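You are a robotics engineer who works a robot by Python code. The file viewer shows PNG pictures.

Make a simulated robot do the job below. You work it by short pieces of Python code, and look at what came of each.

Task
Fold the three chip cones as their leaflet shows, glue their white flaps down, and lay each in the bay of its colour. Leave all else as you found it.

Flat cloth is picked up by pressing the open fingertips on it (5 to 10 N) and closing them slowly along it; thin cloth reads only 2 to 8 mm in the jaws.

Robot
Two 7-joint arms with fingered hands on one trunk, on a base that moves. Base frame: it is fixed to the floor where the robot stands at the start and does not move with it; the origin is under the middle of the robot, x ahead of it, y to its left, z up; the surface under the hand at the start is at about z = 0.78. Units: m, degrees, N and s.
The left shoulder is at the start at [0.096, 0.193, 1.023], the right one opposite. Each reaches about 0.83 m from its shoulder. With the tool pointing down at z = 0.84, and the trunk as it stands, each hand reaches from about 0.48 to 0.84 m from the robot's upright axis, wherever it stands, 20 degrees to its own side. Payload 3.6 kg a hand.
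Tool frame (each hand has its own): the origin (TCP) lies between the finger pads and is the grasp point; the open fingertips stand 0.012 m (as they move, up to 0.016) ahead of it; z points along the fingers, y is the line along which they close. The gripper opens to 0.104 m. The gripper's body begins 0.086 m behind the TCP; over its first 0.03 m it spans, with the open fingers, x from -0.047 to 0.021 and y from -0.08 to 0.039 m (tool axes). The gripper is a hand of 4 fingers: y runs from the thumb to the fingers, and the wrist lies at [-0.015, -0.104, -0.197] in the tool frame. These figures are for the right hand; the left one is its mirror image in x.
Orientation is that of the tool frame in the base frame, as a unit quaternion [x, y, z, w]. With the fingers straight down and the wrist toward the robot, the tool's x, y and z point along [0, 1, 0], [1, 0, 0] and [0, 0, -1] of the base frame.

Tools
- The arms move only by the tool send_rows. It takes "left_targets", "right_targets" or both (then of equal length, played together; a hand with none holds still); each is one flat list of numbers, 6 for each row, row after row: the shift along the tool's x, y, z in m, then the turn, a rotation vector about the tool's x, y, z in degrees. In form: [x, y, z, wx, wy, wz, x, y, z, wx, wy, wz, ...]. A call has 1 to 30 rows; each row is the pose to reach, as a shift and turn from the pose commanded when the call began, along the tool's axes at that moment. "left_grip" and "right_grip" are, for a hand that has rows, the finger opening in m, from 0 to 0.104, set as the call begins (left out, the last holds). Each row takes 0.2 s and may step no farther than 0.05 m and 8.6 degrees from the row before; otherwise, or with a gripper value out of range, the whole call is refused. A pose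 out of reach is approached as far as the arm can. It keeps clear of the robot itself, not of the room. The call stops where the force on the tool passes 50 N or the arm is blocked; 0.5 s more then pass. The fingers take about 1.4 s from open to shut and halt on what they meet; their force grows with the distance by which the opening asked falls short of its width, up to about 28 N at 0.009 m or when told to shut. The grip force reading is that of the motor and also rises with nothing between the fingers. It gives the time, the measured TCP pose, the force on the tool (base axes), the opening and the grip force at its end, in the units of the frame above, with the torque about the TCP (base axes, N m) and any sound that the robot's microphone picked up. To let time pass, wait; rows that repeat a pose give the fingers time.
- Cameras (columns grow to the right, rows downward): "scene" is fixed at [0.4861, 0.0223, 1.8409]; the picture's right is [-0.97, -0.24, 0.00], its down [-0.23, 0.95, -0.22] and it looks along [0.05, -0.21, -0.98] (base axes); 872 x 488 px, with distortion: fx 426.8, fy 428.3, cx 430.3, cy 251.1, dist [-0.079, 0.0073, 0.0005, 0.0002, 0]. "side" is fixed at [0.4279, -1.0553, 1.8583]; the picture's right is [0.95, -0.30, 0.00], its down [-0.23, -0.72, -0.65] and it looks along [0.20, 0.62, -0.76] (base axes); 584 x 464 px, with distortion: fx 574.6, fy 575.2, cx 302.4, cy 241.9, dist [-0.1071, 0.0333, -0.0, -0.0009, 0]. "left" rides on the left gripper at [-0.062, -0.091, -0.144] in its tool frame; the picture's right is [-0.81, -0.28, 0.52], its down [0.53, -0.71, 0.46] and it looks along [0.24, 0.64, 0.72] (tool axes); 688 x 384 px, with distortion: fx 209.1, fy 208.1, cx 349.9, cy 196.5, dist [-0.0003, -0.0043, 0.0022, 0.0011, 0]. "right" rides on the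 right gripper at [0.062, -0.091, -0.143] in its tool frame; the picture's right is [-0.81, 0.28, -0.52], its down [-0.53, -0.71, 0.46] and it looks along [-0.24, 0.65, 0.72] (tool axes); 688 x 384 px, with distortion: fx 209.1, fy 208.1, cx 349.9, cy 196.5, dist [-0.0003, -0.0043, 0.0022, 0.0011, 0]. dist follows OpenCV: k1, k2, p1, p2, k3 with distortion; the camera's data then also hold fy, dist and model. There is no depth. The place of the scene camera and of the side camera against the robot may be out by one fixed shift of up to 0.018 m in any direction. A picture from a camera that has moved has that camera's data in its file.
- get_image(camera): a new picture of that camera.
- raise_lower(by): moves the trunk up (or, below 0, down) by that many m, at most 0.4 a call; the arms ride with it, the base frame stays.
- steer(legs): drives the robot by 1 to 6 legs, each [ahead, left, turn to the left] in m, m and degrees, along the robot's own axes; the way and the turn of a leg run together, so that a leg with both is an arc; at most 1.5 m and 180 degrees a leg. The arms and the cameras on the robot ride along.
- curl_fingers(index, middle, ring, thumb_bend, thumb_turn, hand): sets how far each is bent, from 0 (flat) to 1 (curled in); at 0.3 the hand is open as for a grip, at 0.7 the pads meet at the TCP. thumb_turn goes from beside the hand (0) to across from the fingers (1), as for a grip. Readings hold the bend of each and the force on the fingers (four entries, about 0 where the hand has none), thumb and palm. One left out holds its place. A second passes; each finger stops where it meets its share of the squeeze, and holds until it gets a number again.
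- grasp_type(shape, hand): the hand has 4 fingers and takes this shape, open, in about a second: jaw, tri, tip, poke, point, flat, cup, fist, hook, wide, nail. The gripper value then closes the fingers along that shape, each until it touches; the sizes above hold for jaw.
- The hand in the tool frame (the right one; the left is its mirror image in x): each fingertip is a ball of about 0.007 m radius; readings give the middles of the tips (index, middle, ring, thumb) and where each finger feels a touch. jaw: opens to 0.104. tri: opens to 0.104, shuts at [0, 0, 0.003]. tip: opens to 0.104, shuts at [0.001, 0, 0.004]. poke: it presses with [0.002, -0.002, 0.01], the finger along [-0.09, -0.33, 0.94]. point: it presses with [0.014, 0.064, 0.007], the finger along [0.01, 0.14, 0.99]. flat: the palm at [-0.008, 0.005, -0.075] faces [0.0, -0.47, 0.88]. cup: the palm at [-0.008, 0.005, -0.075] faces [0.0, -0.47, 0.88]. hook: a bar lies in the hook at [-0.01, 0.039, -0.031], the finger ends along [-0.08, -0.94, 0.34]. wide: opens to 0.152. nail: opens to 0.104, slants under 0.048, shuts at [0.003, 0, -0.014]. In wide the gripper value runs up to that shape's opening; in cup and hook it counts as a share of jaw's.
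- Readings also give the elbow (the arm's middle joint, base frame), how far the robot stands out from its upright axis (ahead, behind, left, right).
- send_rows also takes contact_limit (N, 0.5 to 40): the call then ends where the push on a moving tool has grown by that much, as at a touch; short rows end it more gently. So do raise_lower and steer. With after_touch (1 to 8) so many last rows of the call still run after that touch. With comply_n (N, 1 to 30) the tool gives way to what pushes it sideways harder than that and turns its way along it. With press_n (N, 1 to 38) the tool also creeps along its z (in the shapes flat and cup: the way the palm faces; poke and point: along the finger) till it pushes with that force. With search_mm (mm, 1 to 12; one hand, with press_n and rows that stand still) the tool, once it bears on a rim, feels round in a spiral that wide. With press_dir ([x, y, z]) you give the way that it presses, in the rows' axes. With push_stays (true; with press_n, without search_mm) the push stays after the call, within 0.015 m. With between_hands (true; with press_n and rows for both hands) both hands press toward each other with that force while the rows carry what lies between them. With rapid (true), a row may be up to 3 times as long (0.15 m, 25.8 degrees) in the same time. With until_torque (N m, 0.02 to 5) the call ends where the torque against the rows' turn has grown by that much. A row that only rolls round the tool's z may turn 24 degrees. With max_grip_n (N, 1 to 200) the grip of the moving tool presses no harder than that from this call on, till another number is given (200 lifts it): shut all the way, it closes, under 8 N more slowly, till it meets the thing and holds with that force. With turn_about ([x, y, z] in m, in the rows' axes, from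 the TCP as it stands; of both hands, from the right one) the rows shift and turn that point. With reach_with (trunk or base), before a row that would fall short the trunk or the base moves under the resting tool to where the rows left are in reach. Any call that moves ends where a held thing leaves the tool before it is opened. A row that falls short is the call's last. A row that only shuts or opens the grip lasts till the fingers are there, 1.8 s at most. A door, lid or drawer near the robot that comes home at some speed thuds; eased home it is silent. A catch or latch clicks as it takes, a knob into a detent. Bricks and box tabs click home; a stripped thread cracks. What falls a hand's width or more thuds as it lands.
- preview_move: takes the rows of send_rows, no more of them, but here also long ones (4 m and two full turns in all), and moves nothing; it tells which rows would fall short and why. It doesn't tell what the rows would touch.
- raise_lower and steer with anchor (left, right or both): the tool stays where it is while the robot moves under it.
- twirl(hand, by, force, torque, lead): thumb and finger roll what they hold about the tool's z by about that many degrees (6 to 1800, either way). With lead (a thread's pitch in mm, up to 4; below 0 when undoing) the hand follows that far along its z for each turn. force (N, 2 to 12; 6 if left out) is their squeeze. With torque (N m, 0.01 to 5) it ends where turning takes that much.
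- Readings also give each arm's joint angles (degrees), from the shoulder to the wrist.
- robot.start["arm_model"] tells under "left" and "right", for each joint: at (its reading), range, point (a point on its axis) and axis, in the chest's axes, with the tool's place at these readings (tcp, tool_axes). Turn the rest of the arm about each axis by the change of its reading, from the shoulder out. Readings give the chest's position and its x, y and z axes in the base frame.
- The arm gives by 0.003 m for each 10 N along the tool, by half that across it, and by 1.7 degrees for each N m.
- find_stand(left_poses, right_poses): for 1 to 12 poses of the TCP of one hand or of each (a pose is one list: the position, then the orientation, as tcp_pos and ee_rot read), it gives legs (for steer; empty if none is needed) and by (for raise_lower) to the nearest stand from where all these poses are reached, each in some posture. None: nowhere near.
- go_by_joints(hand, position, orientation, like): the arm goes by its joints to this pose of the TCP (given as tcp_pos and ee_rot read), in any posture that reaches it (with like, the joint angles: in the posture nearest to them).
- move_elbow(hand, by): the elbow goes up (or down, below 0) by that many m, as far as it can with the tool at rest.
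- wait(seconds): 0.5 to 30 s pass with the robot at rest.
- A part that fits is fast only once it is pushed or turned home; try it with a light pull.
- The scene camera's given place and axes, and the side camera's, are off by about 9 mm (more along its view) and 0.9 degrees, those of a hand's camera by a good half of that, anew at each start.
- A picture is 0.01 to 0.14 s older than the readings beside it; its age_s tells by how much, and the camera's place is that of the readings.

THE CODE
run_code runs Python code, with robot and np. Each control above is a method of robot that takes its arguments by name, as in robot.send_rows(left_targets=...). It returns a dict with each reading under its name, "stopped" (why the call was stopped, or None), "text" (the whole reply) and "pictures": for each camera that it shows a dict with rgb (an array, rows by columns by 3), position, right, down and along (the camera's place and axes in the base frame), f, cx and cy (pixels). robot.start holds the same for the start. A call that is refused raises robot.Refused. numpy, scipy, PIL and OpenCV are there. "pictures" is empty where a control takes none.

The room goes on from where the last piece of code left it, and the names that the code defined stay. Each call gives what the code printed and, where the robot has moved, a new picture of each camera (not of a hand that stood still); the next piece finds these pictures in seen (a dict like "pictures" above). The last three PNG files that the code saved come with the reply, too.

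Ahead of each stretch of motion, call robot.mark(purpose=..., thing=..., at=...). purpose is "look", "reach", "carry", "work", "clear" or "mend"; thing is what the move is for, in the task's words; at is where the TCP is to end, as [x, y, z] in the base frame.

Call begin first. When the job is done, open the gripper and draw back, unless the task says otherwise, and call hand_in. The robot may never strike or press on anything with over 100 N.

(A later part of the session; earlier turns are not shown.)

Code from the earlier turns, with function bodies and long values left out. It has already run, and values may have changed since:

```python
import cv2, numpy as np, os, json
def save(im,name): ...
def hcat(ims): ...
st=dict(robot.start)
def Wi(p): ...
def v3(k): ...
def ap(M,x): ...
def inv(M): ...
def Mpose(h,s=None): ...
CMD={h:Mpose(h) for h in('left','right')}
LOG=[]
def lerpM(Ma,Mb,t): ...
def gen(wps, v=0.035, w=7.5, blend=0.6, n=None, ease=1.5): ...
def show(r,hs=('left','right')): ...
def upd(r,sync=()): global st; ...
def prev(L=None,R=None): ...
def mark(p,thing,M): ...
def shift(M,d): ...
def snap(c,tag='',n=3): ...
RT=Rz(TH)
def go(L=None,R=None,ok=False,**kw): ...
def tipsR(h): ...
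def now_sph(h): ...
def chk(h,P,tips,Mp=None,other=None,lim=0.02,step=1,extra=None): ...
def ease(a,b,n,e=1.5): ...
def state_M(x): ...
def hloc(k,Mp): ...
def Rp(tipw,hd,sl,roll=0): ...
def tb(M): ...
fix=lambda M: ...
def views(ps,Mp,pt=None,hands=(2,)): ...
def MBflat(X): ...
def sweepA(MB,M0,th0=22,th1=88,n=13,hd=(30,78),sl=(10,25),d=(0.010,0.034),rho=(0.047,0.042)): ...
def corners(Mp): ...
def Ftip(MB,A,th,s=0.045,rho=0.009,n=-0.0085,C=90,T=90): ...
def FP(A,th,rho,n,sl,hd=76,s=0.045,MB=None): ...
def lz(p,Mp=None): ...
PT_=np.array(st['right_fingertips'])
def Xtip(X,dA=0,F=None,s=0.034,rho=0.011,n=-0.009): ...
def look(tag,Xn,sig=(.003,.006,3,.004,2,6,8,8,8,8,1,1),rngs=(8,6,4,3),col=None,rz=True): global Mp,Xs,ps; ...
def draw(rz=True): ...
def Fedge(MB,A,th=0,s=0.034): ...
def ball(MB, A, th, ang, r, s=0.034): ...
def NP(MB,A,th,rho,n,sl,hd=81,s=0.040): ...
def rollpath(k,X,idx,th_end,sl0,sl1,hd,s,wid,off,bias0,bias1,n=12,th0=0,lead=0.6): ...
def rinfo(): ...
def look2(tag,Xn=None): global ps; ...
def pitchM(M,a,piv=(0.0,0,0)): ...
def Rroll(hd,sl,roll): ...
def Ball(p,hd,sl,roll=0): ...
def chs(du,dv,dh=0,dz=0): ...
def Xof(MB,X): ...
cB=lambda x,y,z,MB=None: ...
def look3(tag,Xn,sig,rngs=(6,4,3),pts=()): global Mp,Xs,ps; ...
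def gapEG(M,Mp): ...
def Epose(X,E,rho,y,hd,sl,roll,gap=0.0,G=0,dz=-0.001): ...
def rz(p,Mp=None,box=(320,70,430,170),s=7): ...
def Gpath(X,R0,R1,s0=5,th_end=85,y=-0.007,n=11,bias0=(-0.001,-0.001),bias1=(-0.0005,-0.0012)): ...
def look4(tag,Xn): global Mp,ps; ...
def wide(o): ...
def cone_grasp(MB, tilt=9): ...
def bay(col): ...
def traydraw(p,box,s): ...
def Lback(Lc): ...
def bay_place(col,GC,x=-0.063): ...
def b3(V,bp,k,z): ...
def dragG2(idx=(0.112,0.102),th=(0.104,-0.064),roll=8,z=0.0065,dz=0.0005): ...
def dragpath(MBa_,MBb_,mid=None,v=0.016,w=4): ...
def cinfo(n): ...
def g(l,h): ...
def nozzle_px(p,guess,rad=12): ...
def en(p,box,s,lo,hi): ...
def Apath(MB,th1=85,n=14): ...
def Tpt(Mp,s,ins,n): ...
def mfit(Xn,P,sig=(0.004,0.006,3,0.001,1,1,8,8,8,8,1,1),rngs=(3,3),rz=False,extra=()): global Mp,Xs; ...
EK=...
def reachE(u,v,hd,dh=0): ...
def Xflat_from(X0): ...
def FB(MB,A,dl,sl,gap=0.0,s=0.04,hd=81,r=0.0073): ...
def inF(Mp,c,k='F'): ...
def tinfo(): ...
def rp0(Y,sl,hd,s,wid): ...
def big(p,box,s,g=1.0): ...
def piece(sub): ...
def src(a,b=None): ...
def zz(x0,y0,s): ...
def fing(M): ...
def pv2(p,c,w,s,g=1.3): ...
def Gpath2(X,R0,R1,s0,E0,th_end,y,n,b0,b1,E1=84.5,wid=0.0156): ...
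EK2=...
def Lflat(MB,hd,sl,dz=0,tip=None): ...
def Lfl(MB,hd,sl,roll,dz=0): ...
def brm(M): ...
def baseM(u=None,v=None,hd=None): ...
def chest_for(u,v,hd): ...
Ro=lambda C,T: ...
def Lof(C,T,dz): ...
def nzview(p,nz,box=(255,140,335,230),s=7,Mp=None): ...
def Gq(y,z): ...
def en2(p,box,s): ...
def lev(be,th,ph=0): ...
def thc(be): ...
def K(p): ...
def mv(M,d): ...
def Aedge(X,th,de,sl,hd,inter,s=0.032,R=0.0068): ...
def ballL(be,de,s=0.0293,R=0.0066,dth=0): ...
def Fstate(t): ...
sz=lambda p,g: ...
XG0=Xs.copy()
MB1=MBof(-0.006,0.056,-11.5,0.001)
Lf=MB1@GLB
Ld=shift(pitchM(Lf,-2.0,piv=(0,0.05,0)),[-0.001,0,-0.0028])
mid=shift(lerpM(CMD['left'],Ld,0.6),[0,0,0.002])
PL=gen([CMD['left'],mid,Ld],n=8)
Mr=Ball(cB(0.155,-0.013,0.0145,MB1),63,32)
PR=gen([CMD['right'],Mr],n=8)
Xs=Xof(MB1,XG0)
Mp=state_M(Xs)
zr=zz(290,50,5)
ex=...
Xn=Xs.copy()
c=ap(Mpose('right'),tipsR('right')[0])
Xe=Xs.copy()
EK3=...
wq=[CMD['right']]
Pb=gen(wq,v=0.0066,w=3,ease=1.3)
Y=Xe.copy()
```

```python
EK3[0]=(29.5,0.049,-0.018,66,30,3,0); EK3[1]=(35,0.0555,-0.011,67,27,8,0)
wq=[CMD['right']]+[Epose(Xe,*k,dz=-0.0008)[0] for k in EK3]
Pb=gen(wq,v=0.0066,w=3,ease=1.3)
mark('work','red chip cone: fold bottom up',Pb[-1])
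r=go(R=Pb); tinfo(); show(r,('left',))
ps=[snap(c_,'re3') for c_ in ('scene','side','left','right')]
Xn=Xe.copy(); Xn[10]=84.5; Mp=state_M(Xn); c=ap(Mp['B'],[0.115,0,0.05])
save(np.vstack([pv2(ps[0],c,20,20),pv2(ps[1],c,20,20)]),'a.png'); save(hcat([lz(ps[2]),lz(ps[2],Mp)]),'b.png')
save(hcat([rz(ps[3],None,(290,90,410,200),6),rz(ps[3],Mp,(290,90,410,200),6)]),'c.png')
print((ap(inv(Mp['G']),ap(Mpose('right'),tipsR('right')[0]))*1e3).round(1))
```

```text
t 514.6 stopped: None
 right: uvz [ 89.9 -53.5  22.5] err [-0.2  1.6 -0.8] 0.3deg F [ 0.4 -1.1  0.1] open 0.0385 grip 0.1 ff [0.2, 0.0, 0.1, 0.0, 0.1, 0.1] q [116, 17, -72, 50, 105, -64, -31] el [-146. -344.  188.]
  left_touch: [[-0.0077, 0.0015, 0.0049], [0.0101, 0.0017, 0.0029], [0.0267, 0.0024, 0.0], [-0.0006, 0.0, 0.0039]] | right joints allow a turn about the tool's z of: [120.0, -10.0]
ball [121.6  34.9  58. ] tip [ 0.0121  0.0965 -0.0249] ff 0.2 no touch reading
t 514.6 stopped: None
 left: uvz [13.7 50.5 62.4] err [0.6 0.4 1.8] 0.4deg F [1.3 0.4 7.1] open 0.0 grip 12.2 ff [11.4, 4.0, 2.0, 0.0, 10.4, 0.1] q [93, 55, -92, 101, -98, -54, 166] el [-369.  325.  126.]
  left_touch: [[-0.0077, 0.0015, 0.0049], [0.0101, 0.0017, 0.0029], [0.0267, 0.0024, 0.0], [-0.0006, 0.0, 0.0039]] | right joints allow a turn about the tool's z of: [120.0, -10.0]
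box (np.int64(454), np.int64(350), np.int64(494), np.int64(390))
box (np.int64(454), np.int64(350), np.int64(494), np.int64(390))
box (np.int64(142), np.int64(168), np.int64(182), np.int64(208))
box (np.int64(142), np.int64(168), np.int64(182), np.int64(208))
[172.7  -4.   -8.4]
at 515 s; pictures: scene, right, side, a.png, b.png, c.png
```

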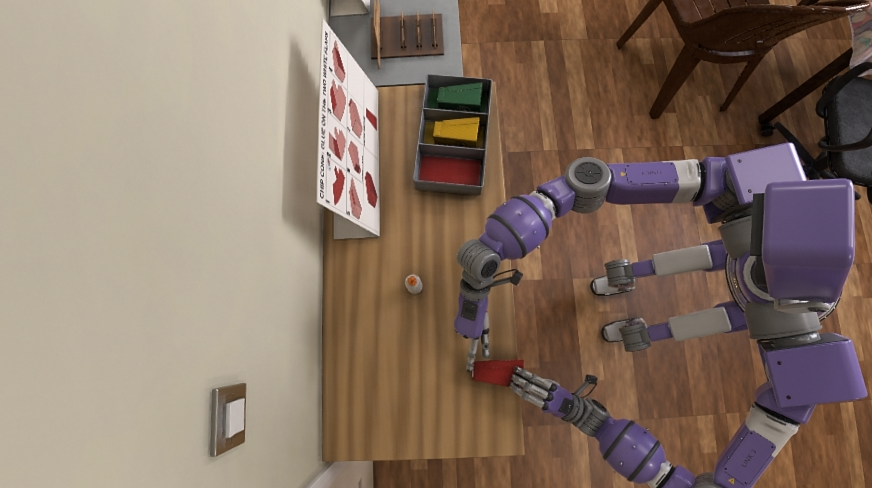

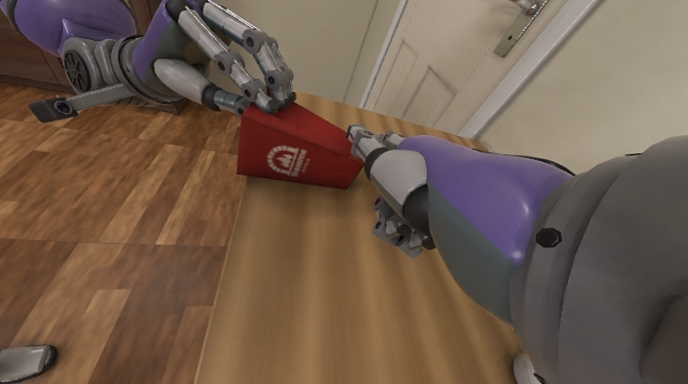

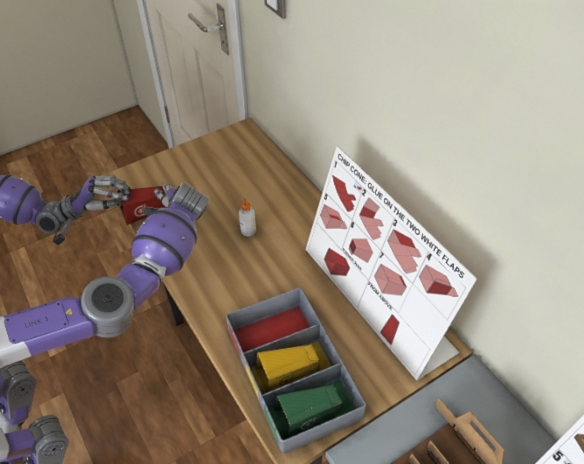

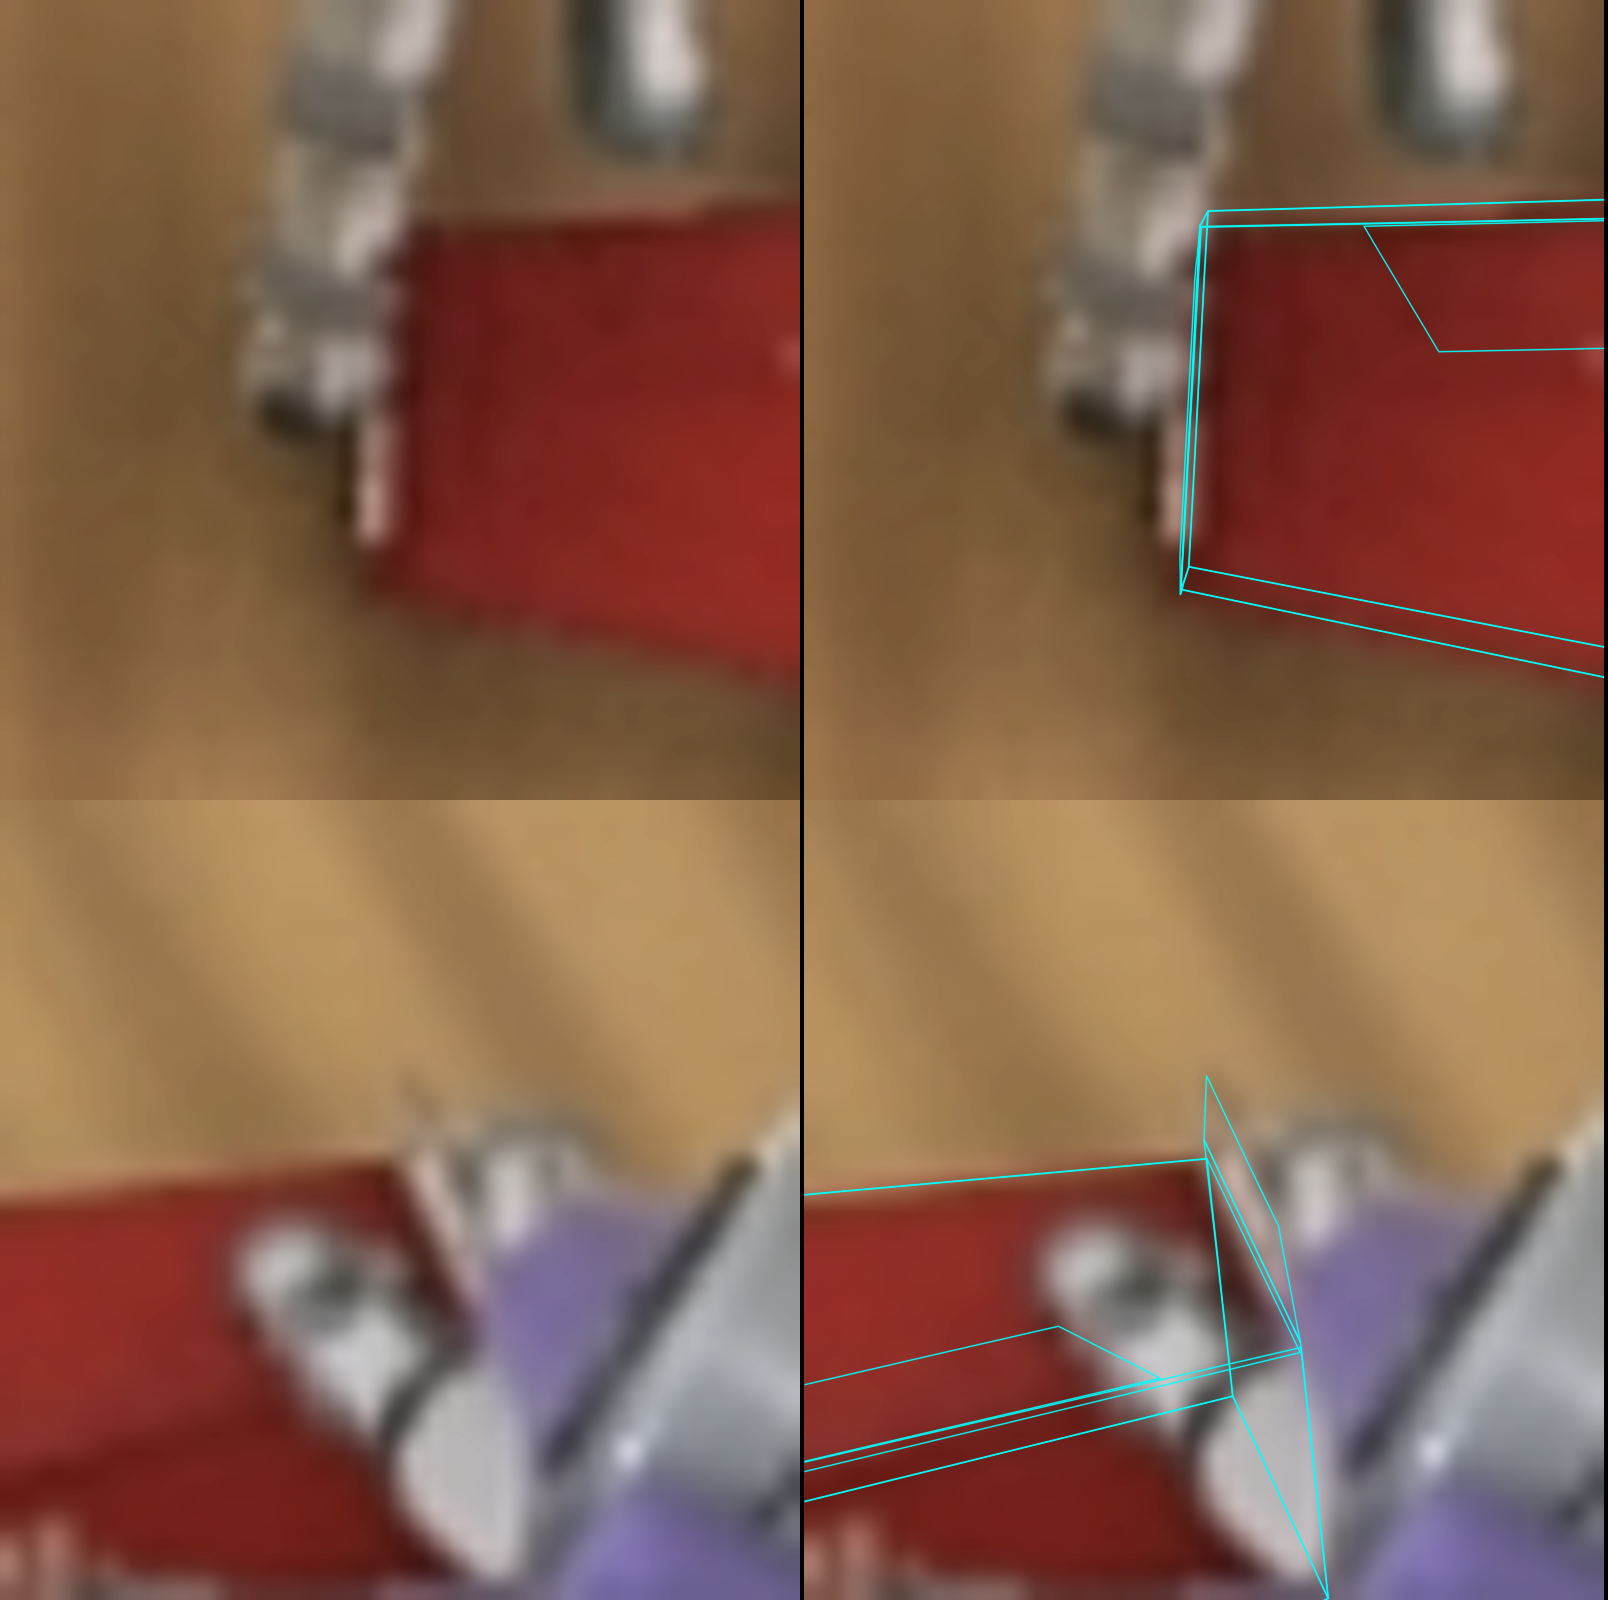

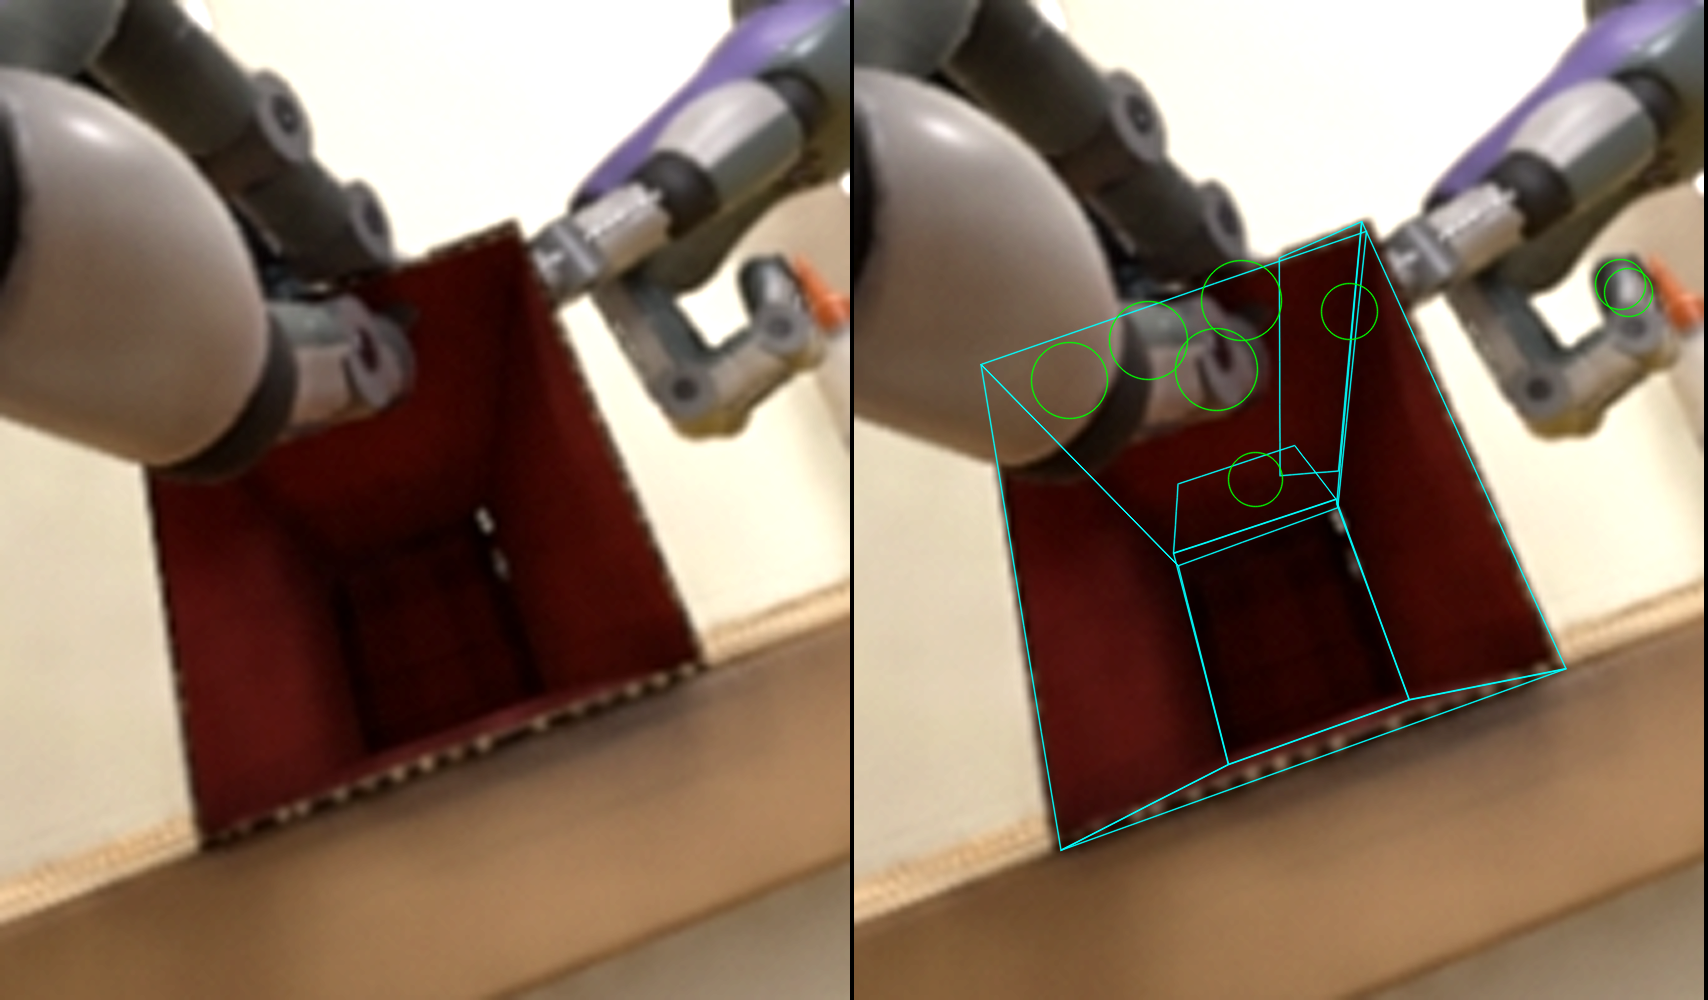

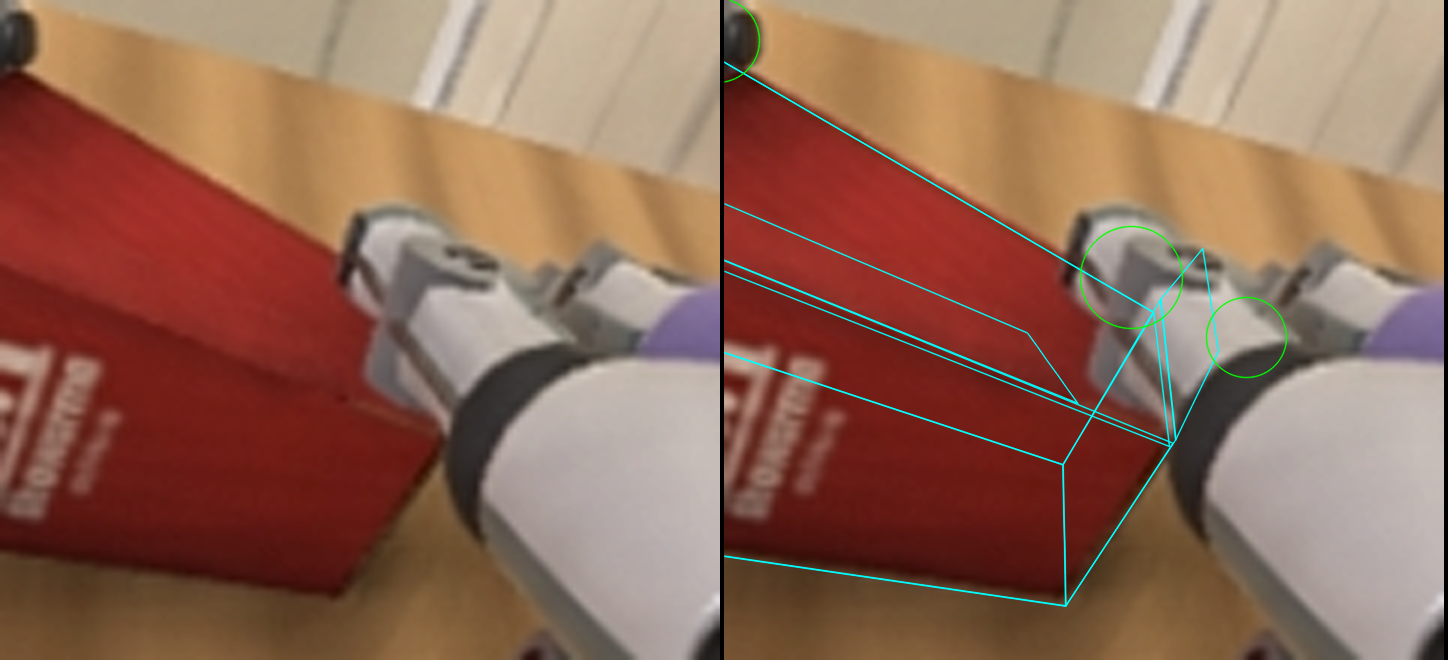

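```python
Xg3=Xe.copy(); Xg3[10]=84.5; Xg3[11]=0
MBg=state_M(Xg3)['B']; pa=ap(Mpose('right'),tipsR('right')[0]); y0=ap(inv(MBg),pa)[1]; print(y0)
P=Gpath(Xg3,CMD['right'][:3,:3],Rroll(79,36,-15),s0=3,y=y0,bias0=(-0.001,-0.0018),bias1=(-0.0005,-0.0005))
oc=ap(CMD['right'],PT_[0])-pa; p00=ap(state_M(Xg3)['G'],[0.1598+0.0156+0.0065*np.sin(np.radians(8.5)),y0,-0.0072]); d0=pa-p00; print(oc@RT*1e3,d0@RT*1e3)
ts=ease(0,1,11)
PG=[mv(M,oc+RT@np.array([-0.0005,0,-0.0007*t])+(d0+np.array([0,0,0.0008]))*max(0,1-t/0.6)) for M,t in zip(P,ts)]
print([(ap(inv(MBg),ap(M,PT_[0])-oc)*1e3).round(1).tolist() for M in [CMD['right']]+PG])
Y=Xg3.copy(); Y[10]=-30; chk('right',PG,PT_,Mp=state_M(Y),other=now_sph('left'))
mark('work','red chip cone: fold small white flap',PG[-1])
r=go(R=PG); tinfo(); print((ap(inv(MBg),ap(Mpose('right'),tipsR('right')[0]))*1e3).round(1))
Xn=Xg3.copy(); Xn[11]=86
look4('rG85',Xn)
```

```text
-0.004324730763694716
final rho 0.009699533126457568 s 27.488946306041022
[-0.6366 -1.9041  0.923 ] [ 0.8563  0.2085 -3.7173]
[[128.2, -4.3, 57.5], [126.6, -4.4, 58.3], [123.5, -4.5, 58.4], [120.7, -4.5, 58.5], [118.3, -4.6, 58.7], [116.1, -4.7, 58.6], [114.1, -4.7, 58.3], [112.5, -4.8, 57.4], [111.2, -4.7, 56.2], [110.2, -4.7, 54.9], [109.5, -4.7, 53.5], [109.3, -4.7, 53.0]]
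right 11 rows margin 36 maxstep 2 (array([116.,  17., -72.,  51., 105., -64., -32.]), array([123.,  13., -77.,  53.,  91., -69., -46.]))
    T:1(idx7@10) A:10(idx7@10) F:10(idx7@10)
t 517.3 stopped: None
 right: uvz [112.9 -63.4  48.4] err [0.  1.  0.7] 0.4deg F [0.3 0.6 0.5] open 0.0389 grip 1.3 ff [1.1, 0.0, 0.0, 0.0, 0.1, 0.1] q [124, 13, -79, 53, 92, -68, -46] el [-138. -321.  229.]
  left_touch: [[-0.0036, 0.0021, 0.0059], [0.0101, 0.0006, 0.0026], [0.0289, 0.0006, 0.0005], [-0.0008, 0.0001, 0.0031]] | right_touch: [[0.0139, 0.0972, -0.0208], -, -, -] | right joints allow a turn about the tool's z of: [150.0, -20.0]
ball [104.4  35.3  56. ] tip [ 0.0105  0.0955 -0.0254] ff 1.1 touch along/up/side 3.7 -3.2 3.4
[111.   -5.8  55.5]
box (np.int64(450), np.int64(340), np.int64(510), np.int64(400))
box (np.int64(128), np.int64(165), np.int64(188), np.int64(225))
at 517 s; pictures: scene, right, side, a.png, b.png, c.png
```

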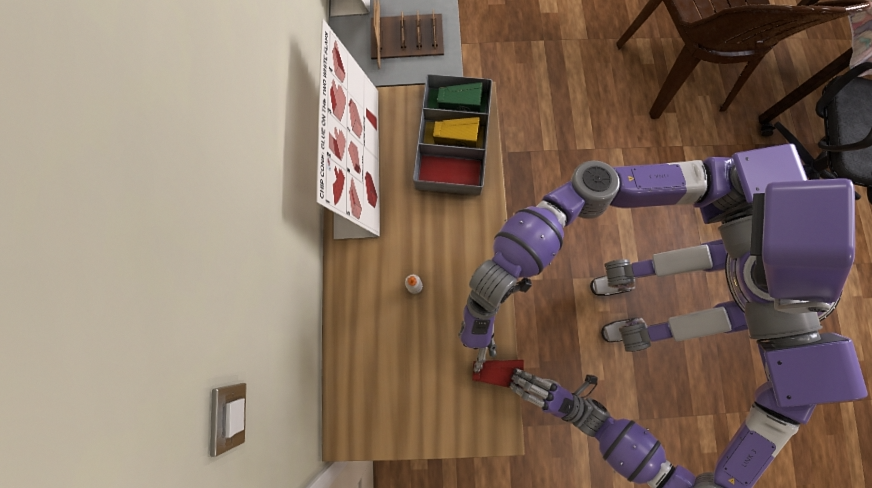

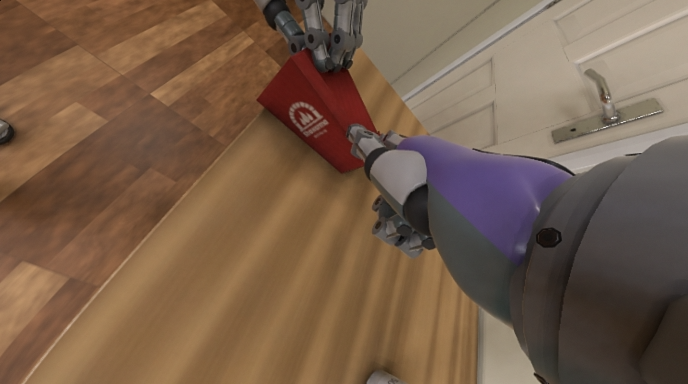

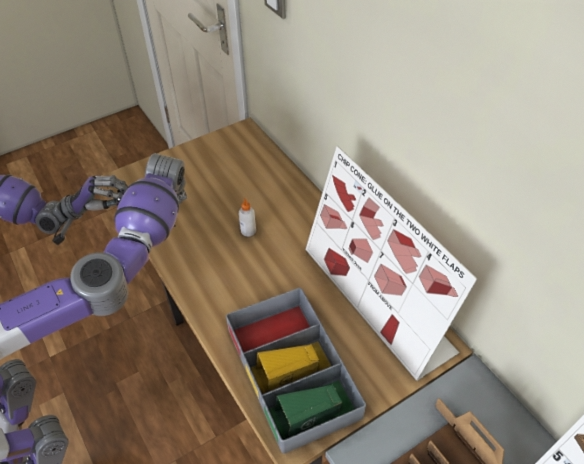

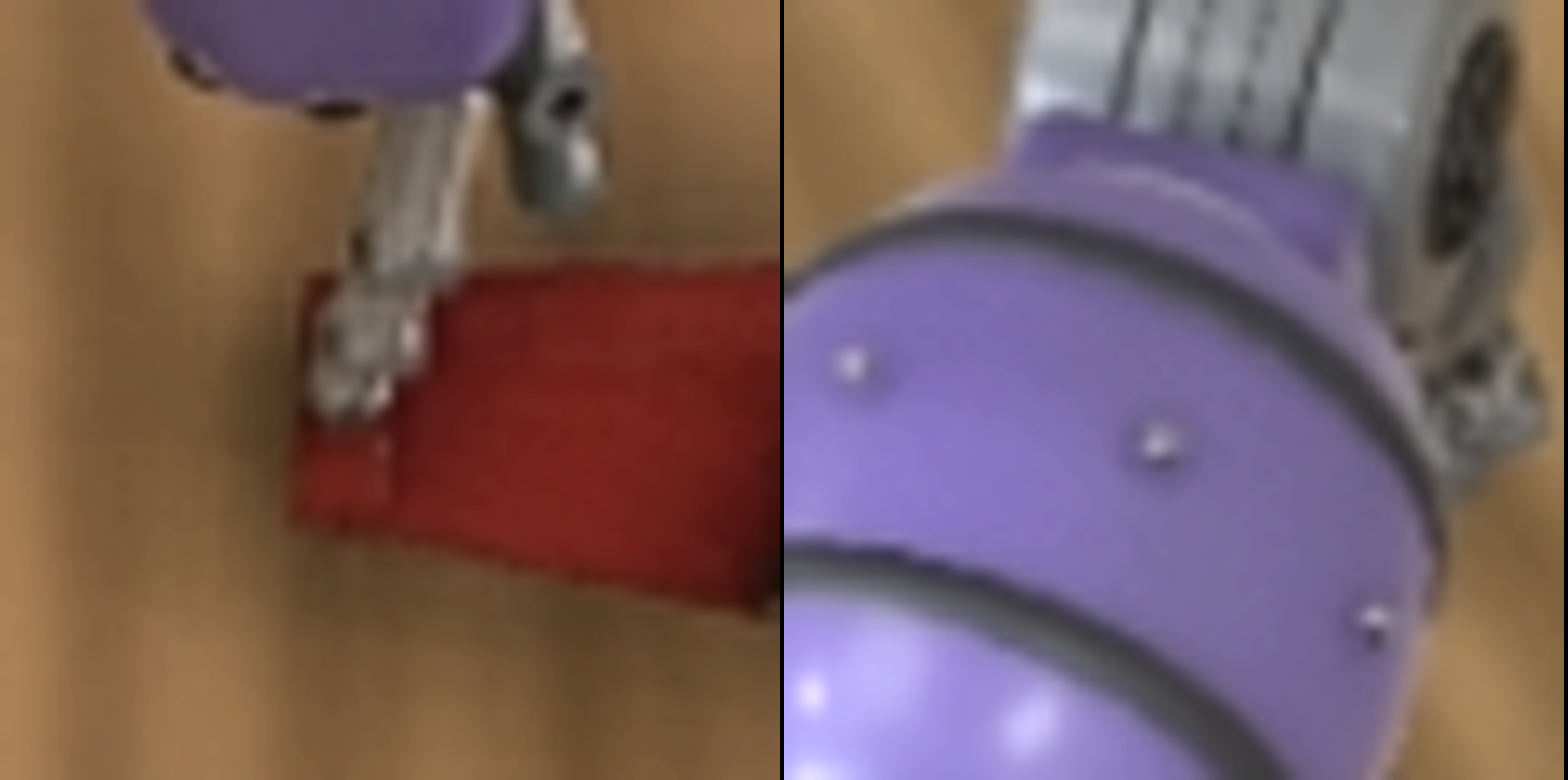

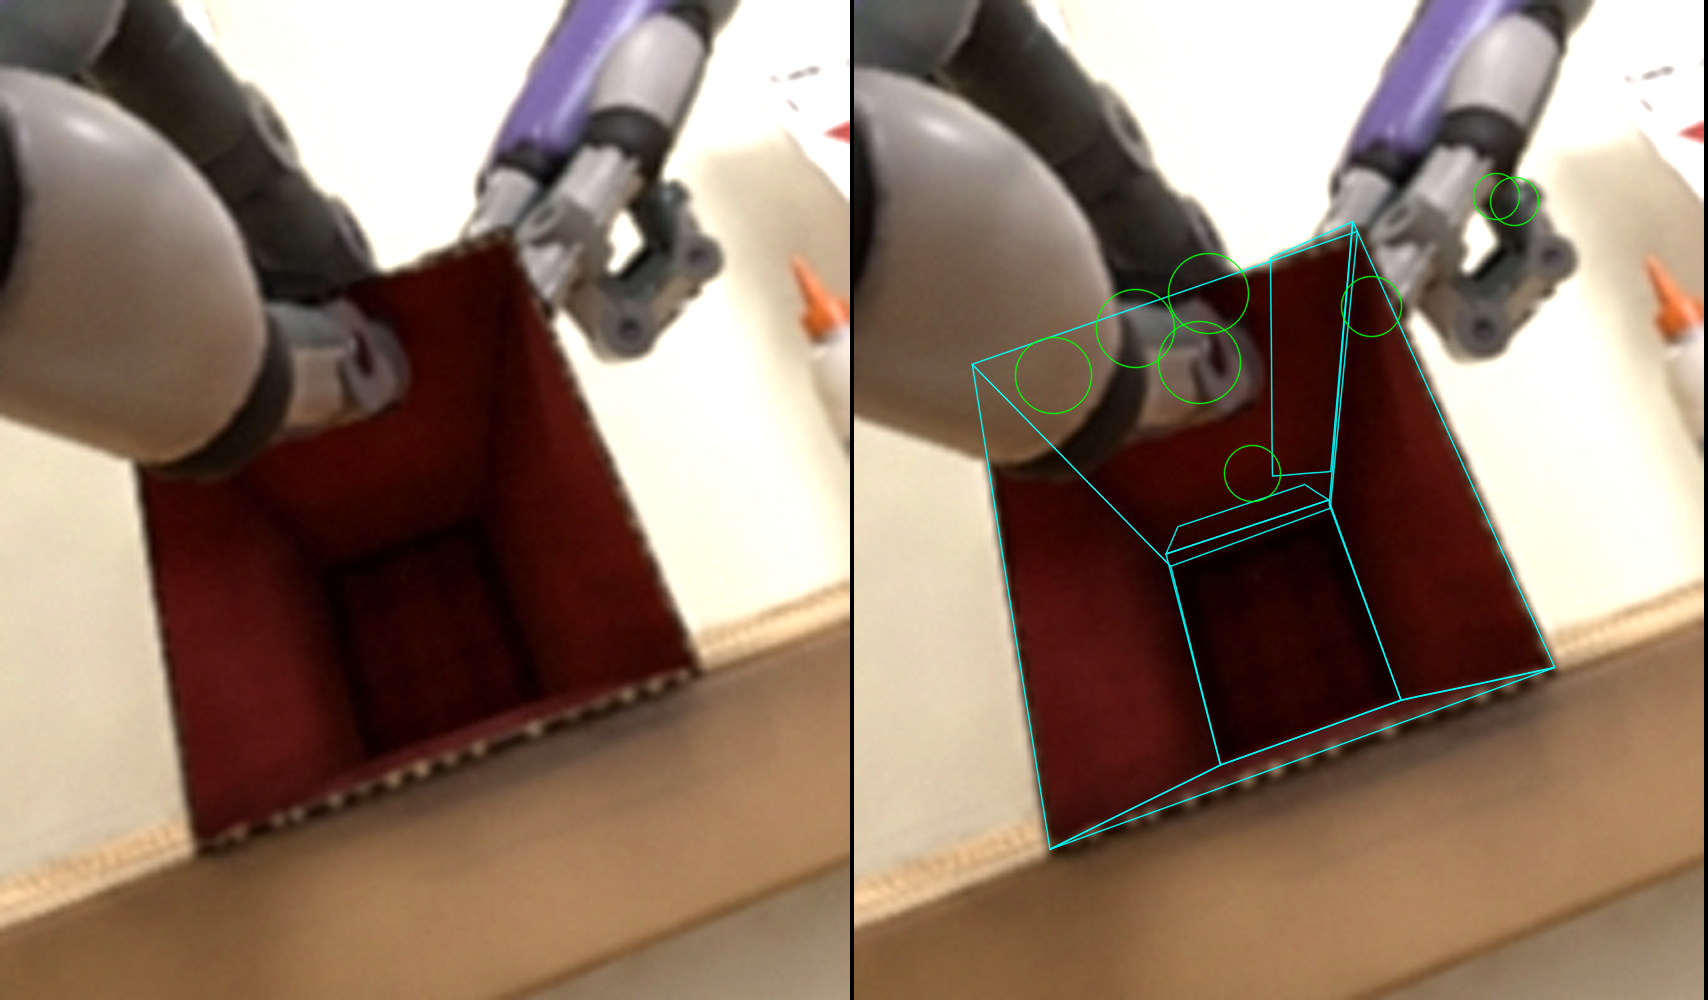

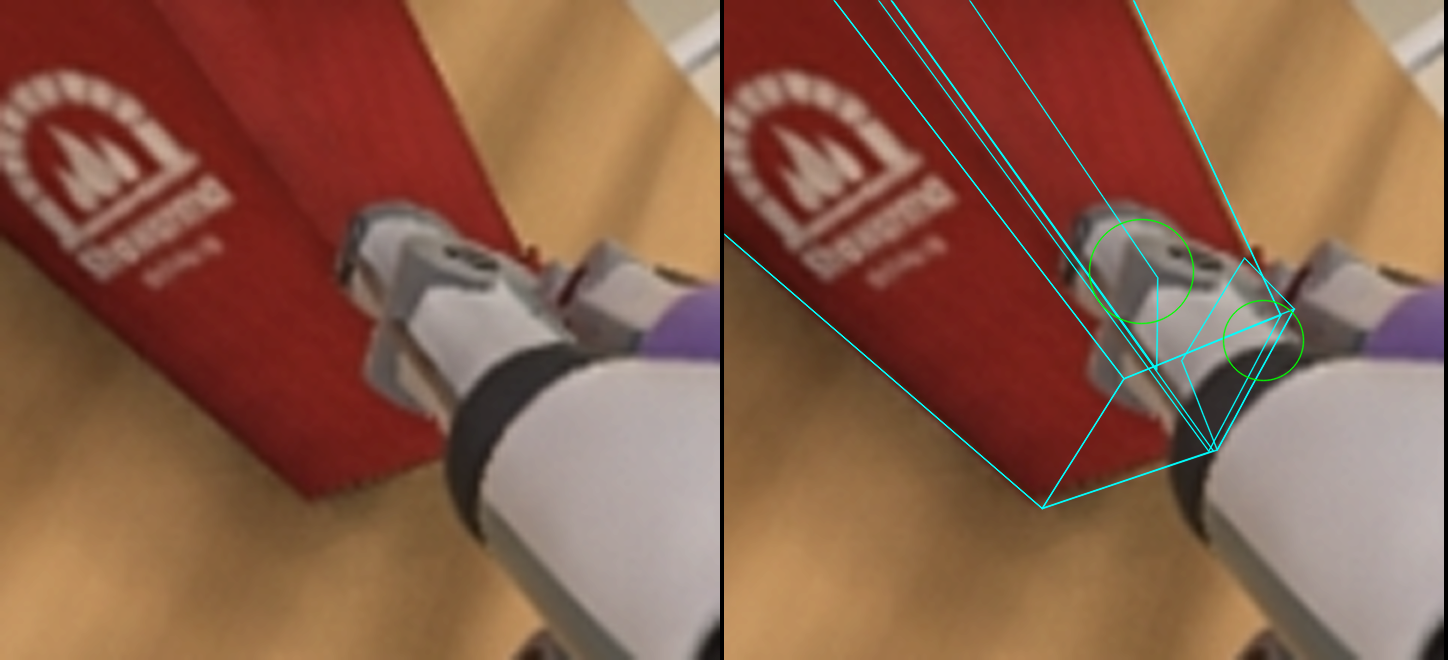

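```python
Mpz=mv(CMD['right'],MBg[:3,:3]@np.array([-0.0024,0,-0.0060]))
mark('work','red chip cone: press small white flap',Mpz)
r=go(R=[lerpM(CMD['right'],Mpz,t) for t in (0.4,0.8,1)]); tinfo(); print((ap(inv(MBg),ap(Mpose('right'),tipsR('right')[0]))*1e3).round(1)); show(r,('left',))
```

```text
t 518.2 stopped: None
 right: uvz [111.  -63.1  42.3] err [0.5 1.  0.6] 0.5deg F [ 1.4 -1.5  3.4] open 0.0395 grip 1.8 ff [3.5, 0.0, 0.0, 0.0, 0.0, 0.0] q [123, 14, -79, 54, 91, -68, -45] el [-141. -324.  224.]
  left_touch: [[-0.0037, 0.0024, 0.0047], [0.0104, 0.0013, 0.0039], [0.0283, 0.001, -0.0007], [0.0009, 0.0004, 0.0028]] | right_touch: [[0.012, 0.0982, -0.0219], -, -, -] | right joints allow a turn about the tool's z of: [150.0, -20.0]
ball [102.7  36.3  50.7] tip [ 0.0107  0.0961 -0.0259] ff 3.5 touch along/up/side 3.7 -2.5 1.3
[109.2  -5.1  50.2]
t 518.2 stopped: None
 left: uvz [12.7 50.8 64.4] err [-0.4  0.6  3.8] 0.3deg F [-0.8 -0.6  7.3] open 0.0 grip 12.3 ff [12.0, 3.4, 1.6, 0.0, 10.5, 0.0] q [93, 56, -92, 101, -98, -54, 166] el [-369.  325.  126.]
  left_touch: [[-0.0037, 0.0024, 0.0047], [0.0104, 0.0013, 0.0039], [0.0283, 0.001, -0.0007], [0.0009, 0.0004, 0.0028]] | right_touch: [[0.012, 0.0982, -0.0219], -, -, -] | right joints allow a turn about the tool's z of: [150.0, -20.0]
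at 518 s; pictures: scene, right, side
```

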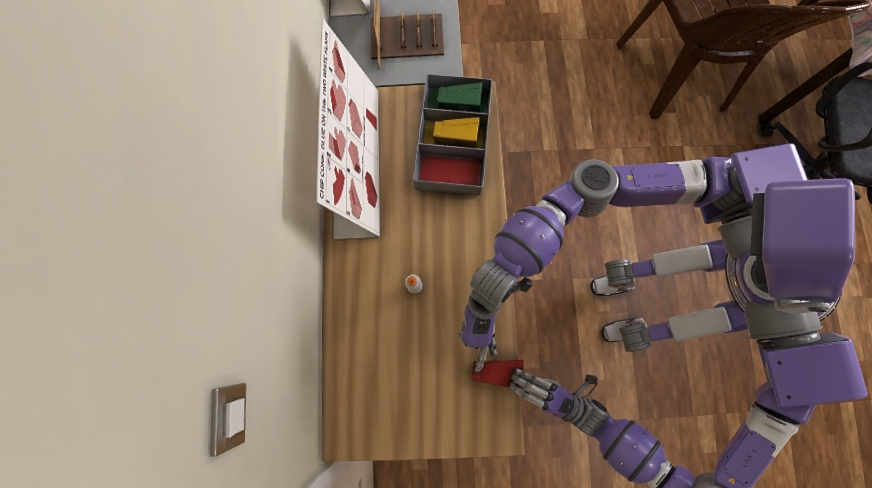

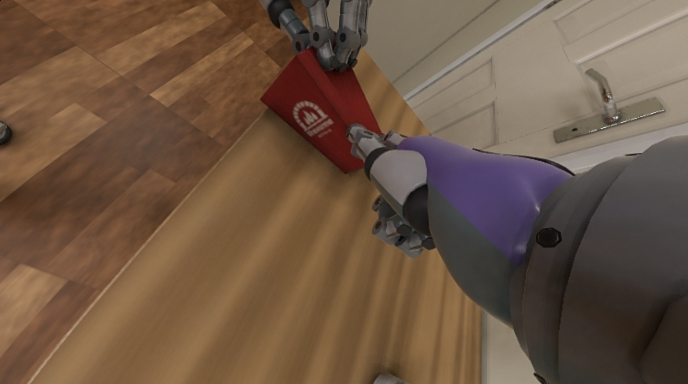

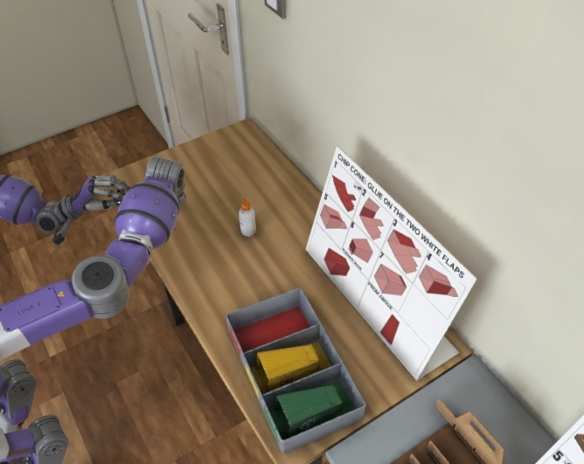

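```python
nG=state_M(Xn)['G'][:3,2]
r=upd(robot.wait(seconds=8)); tinfo()
Mu=mv(CMD['right'],-nG*0.014)
mark('clear','red chip cone: small white flap',Mu)
r=go(R=[lerpM(CMD['right'],Mu,t) for t in (0.3,0.75,1)]); tinfo()
Xn[11]=90
look4('rGtest',Xn)
```

```text
ball [102.7  36.4  50.4] tip [ 0.0107  0.0961 -0.0259] ff 3.0 touch along/up/side 2.9 -2.6 1.4
t 527.1 stopped: None
 right: uvz [113.2 -63.9  55.3] err [ 0.4  0.6 -0.2] 0.4deg F [ 0.4 -1.2  0.2] open 0.0382 grip 0.1 ff [0.1, 0.0, 0.1, 0.0, 0.1, 0.0] q [124, 13, -78, 53, 92, -69, -46] el [-139. -320.  229.]
  left_touch: [[-0.0039, 0.0013, 0.0049], [0.0107, 0.0011, 0.0035], [0.0286, 0.001, 0.0006], [0.0005, 0.0002, 0.0028]] | right joints allow a turn about the tool's z of: [150.0, -20.0]
ball [103.3  35.1  62.2] tip [ 0.012   0.0957 -0.0253] ff 0.1 no touch reading
box (np.int64(450), np.int64(340), np.int64(510), np.int64(400))
box (np.int64(128), np.int64(165), np.int64(188), np.int64(225))
at 527 s; pictures: scene, right, side, a.png, b.png, c.png
```

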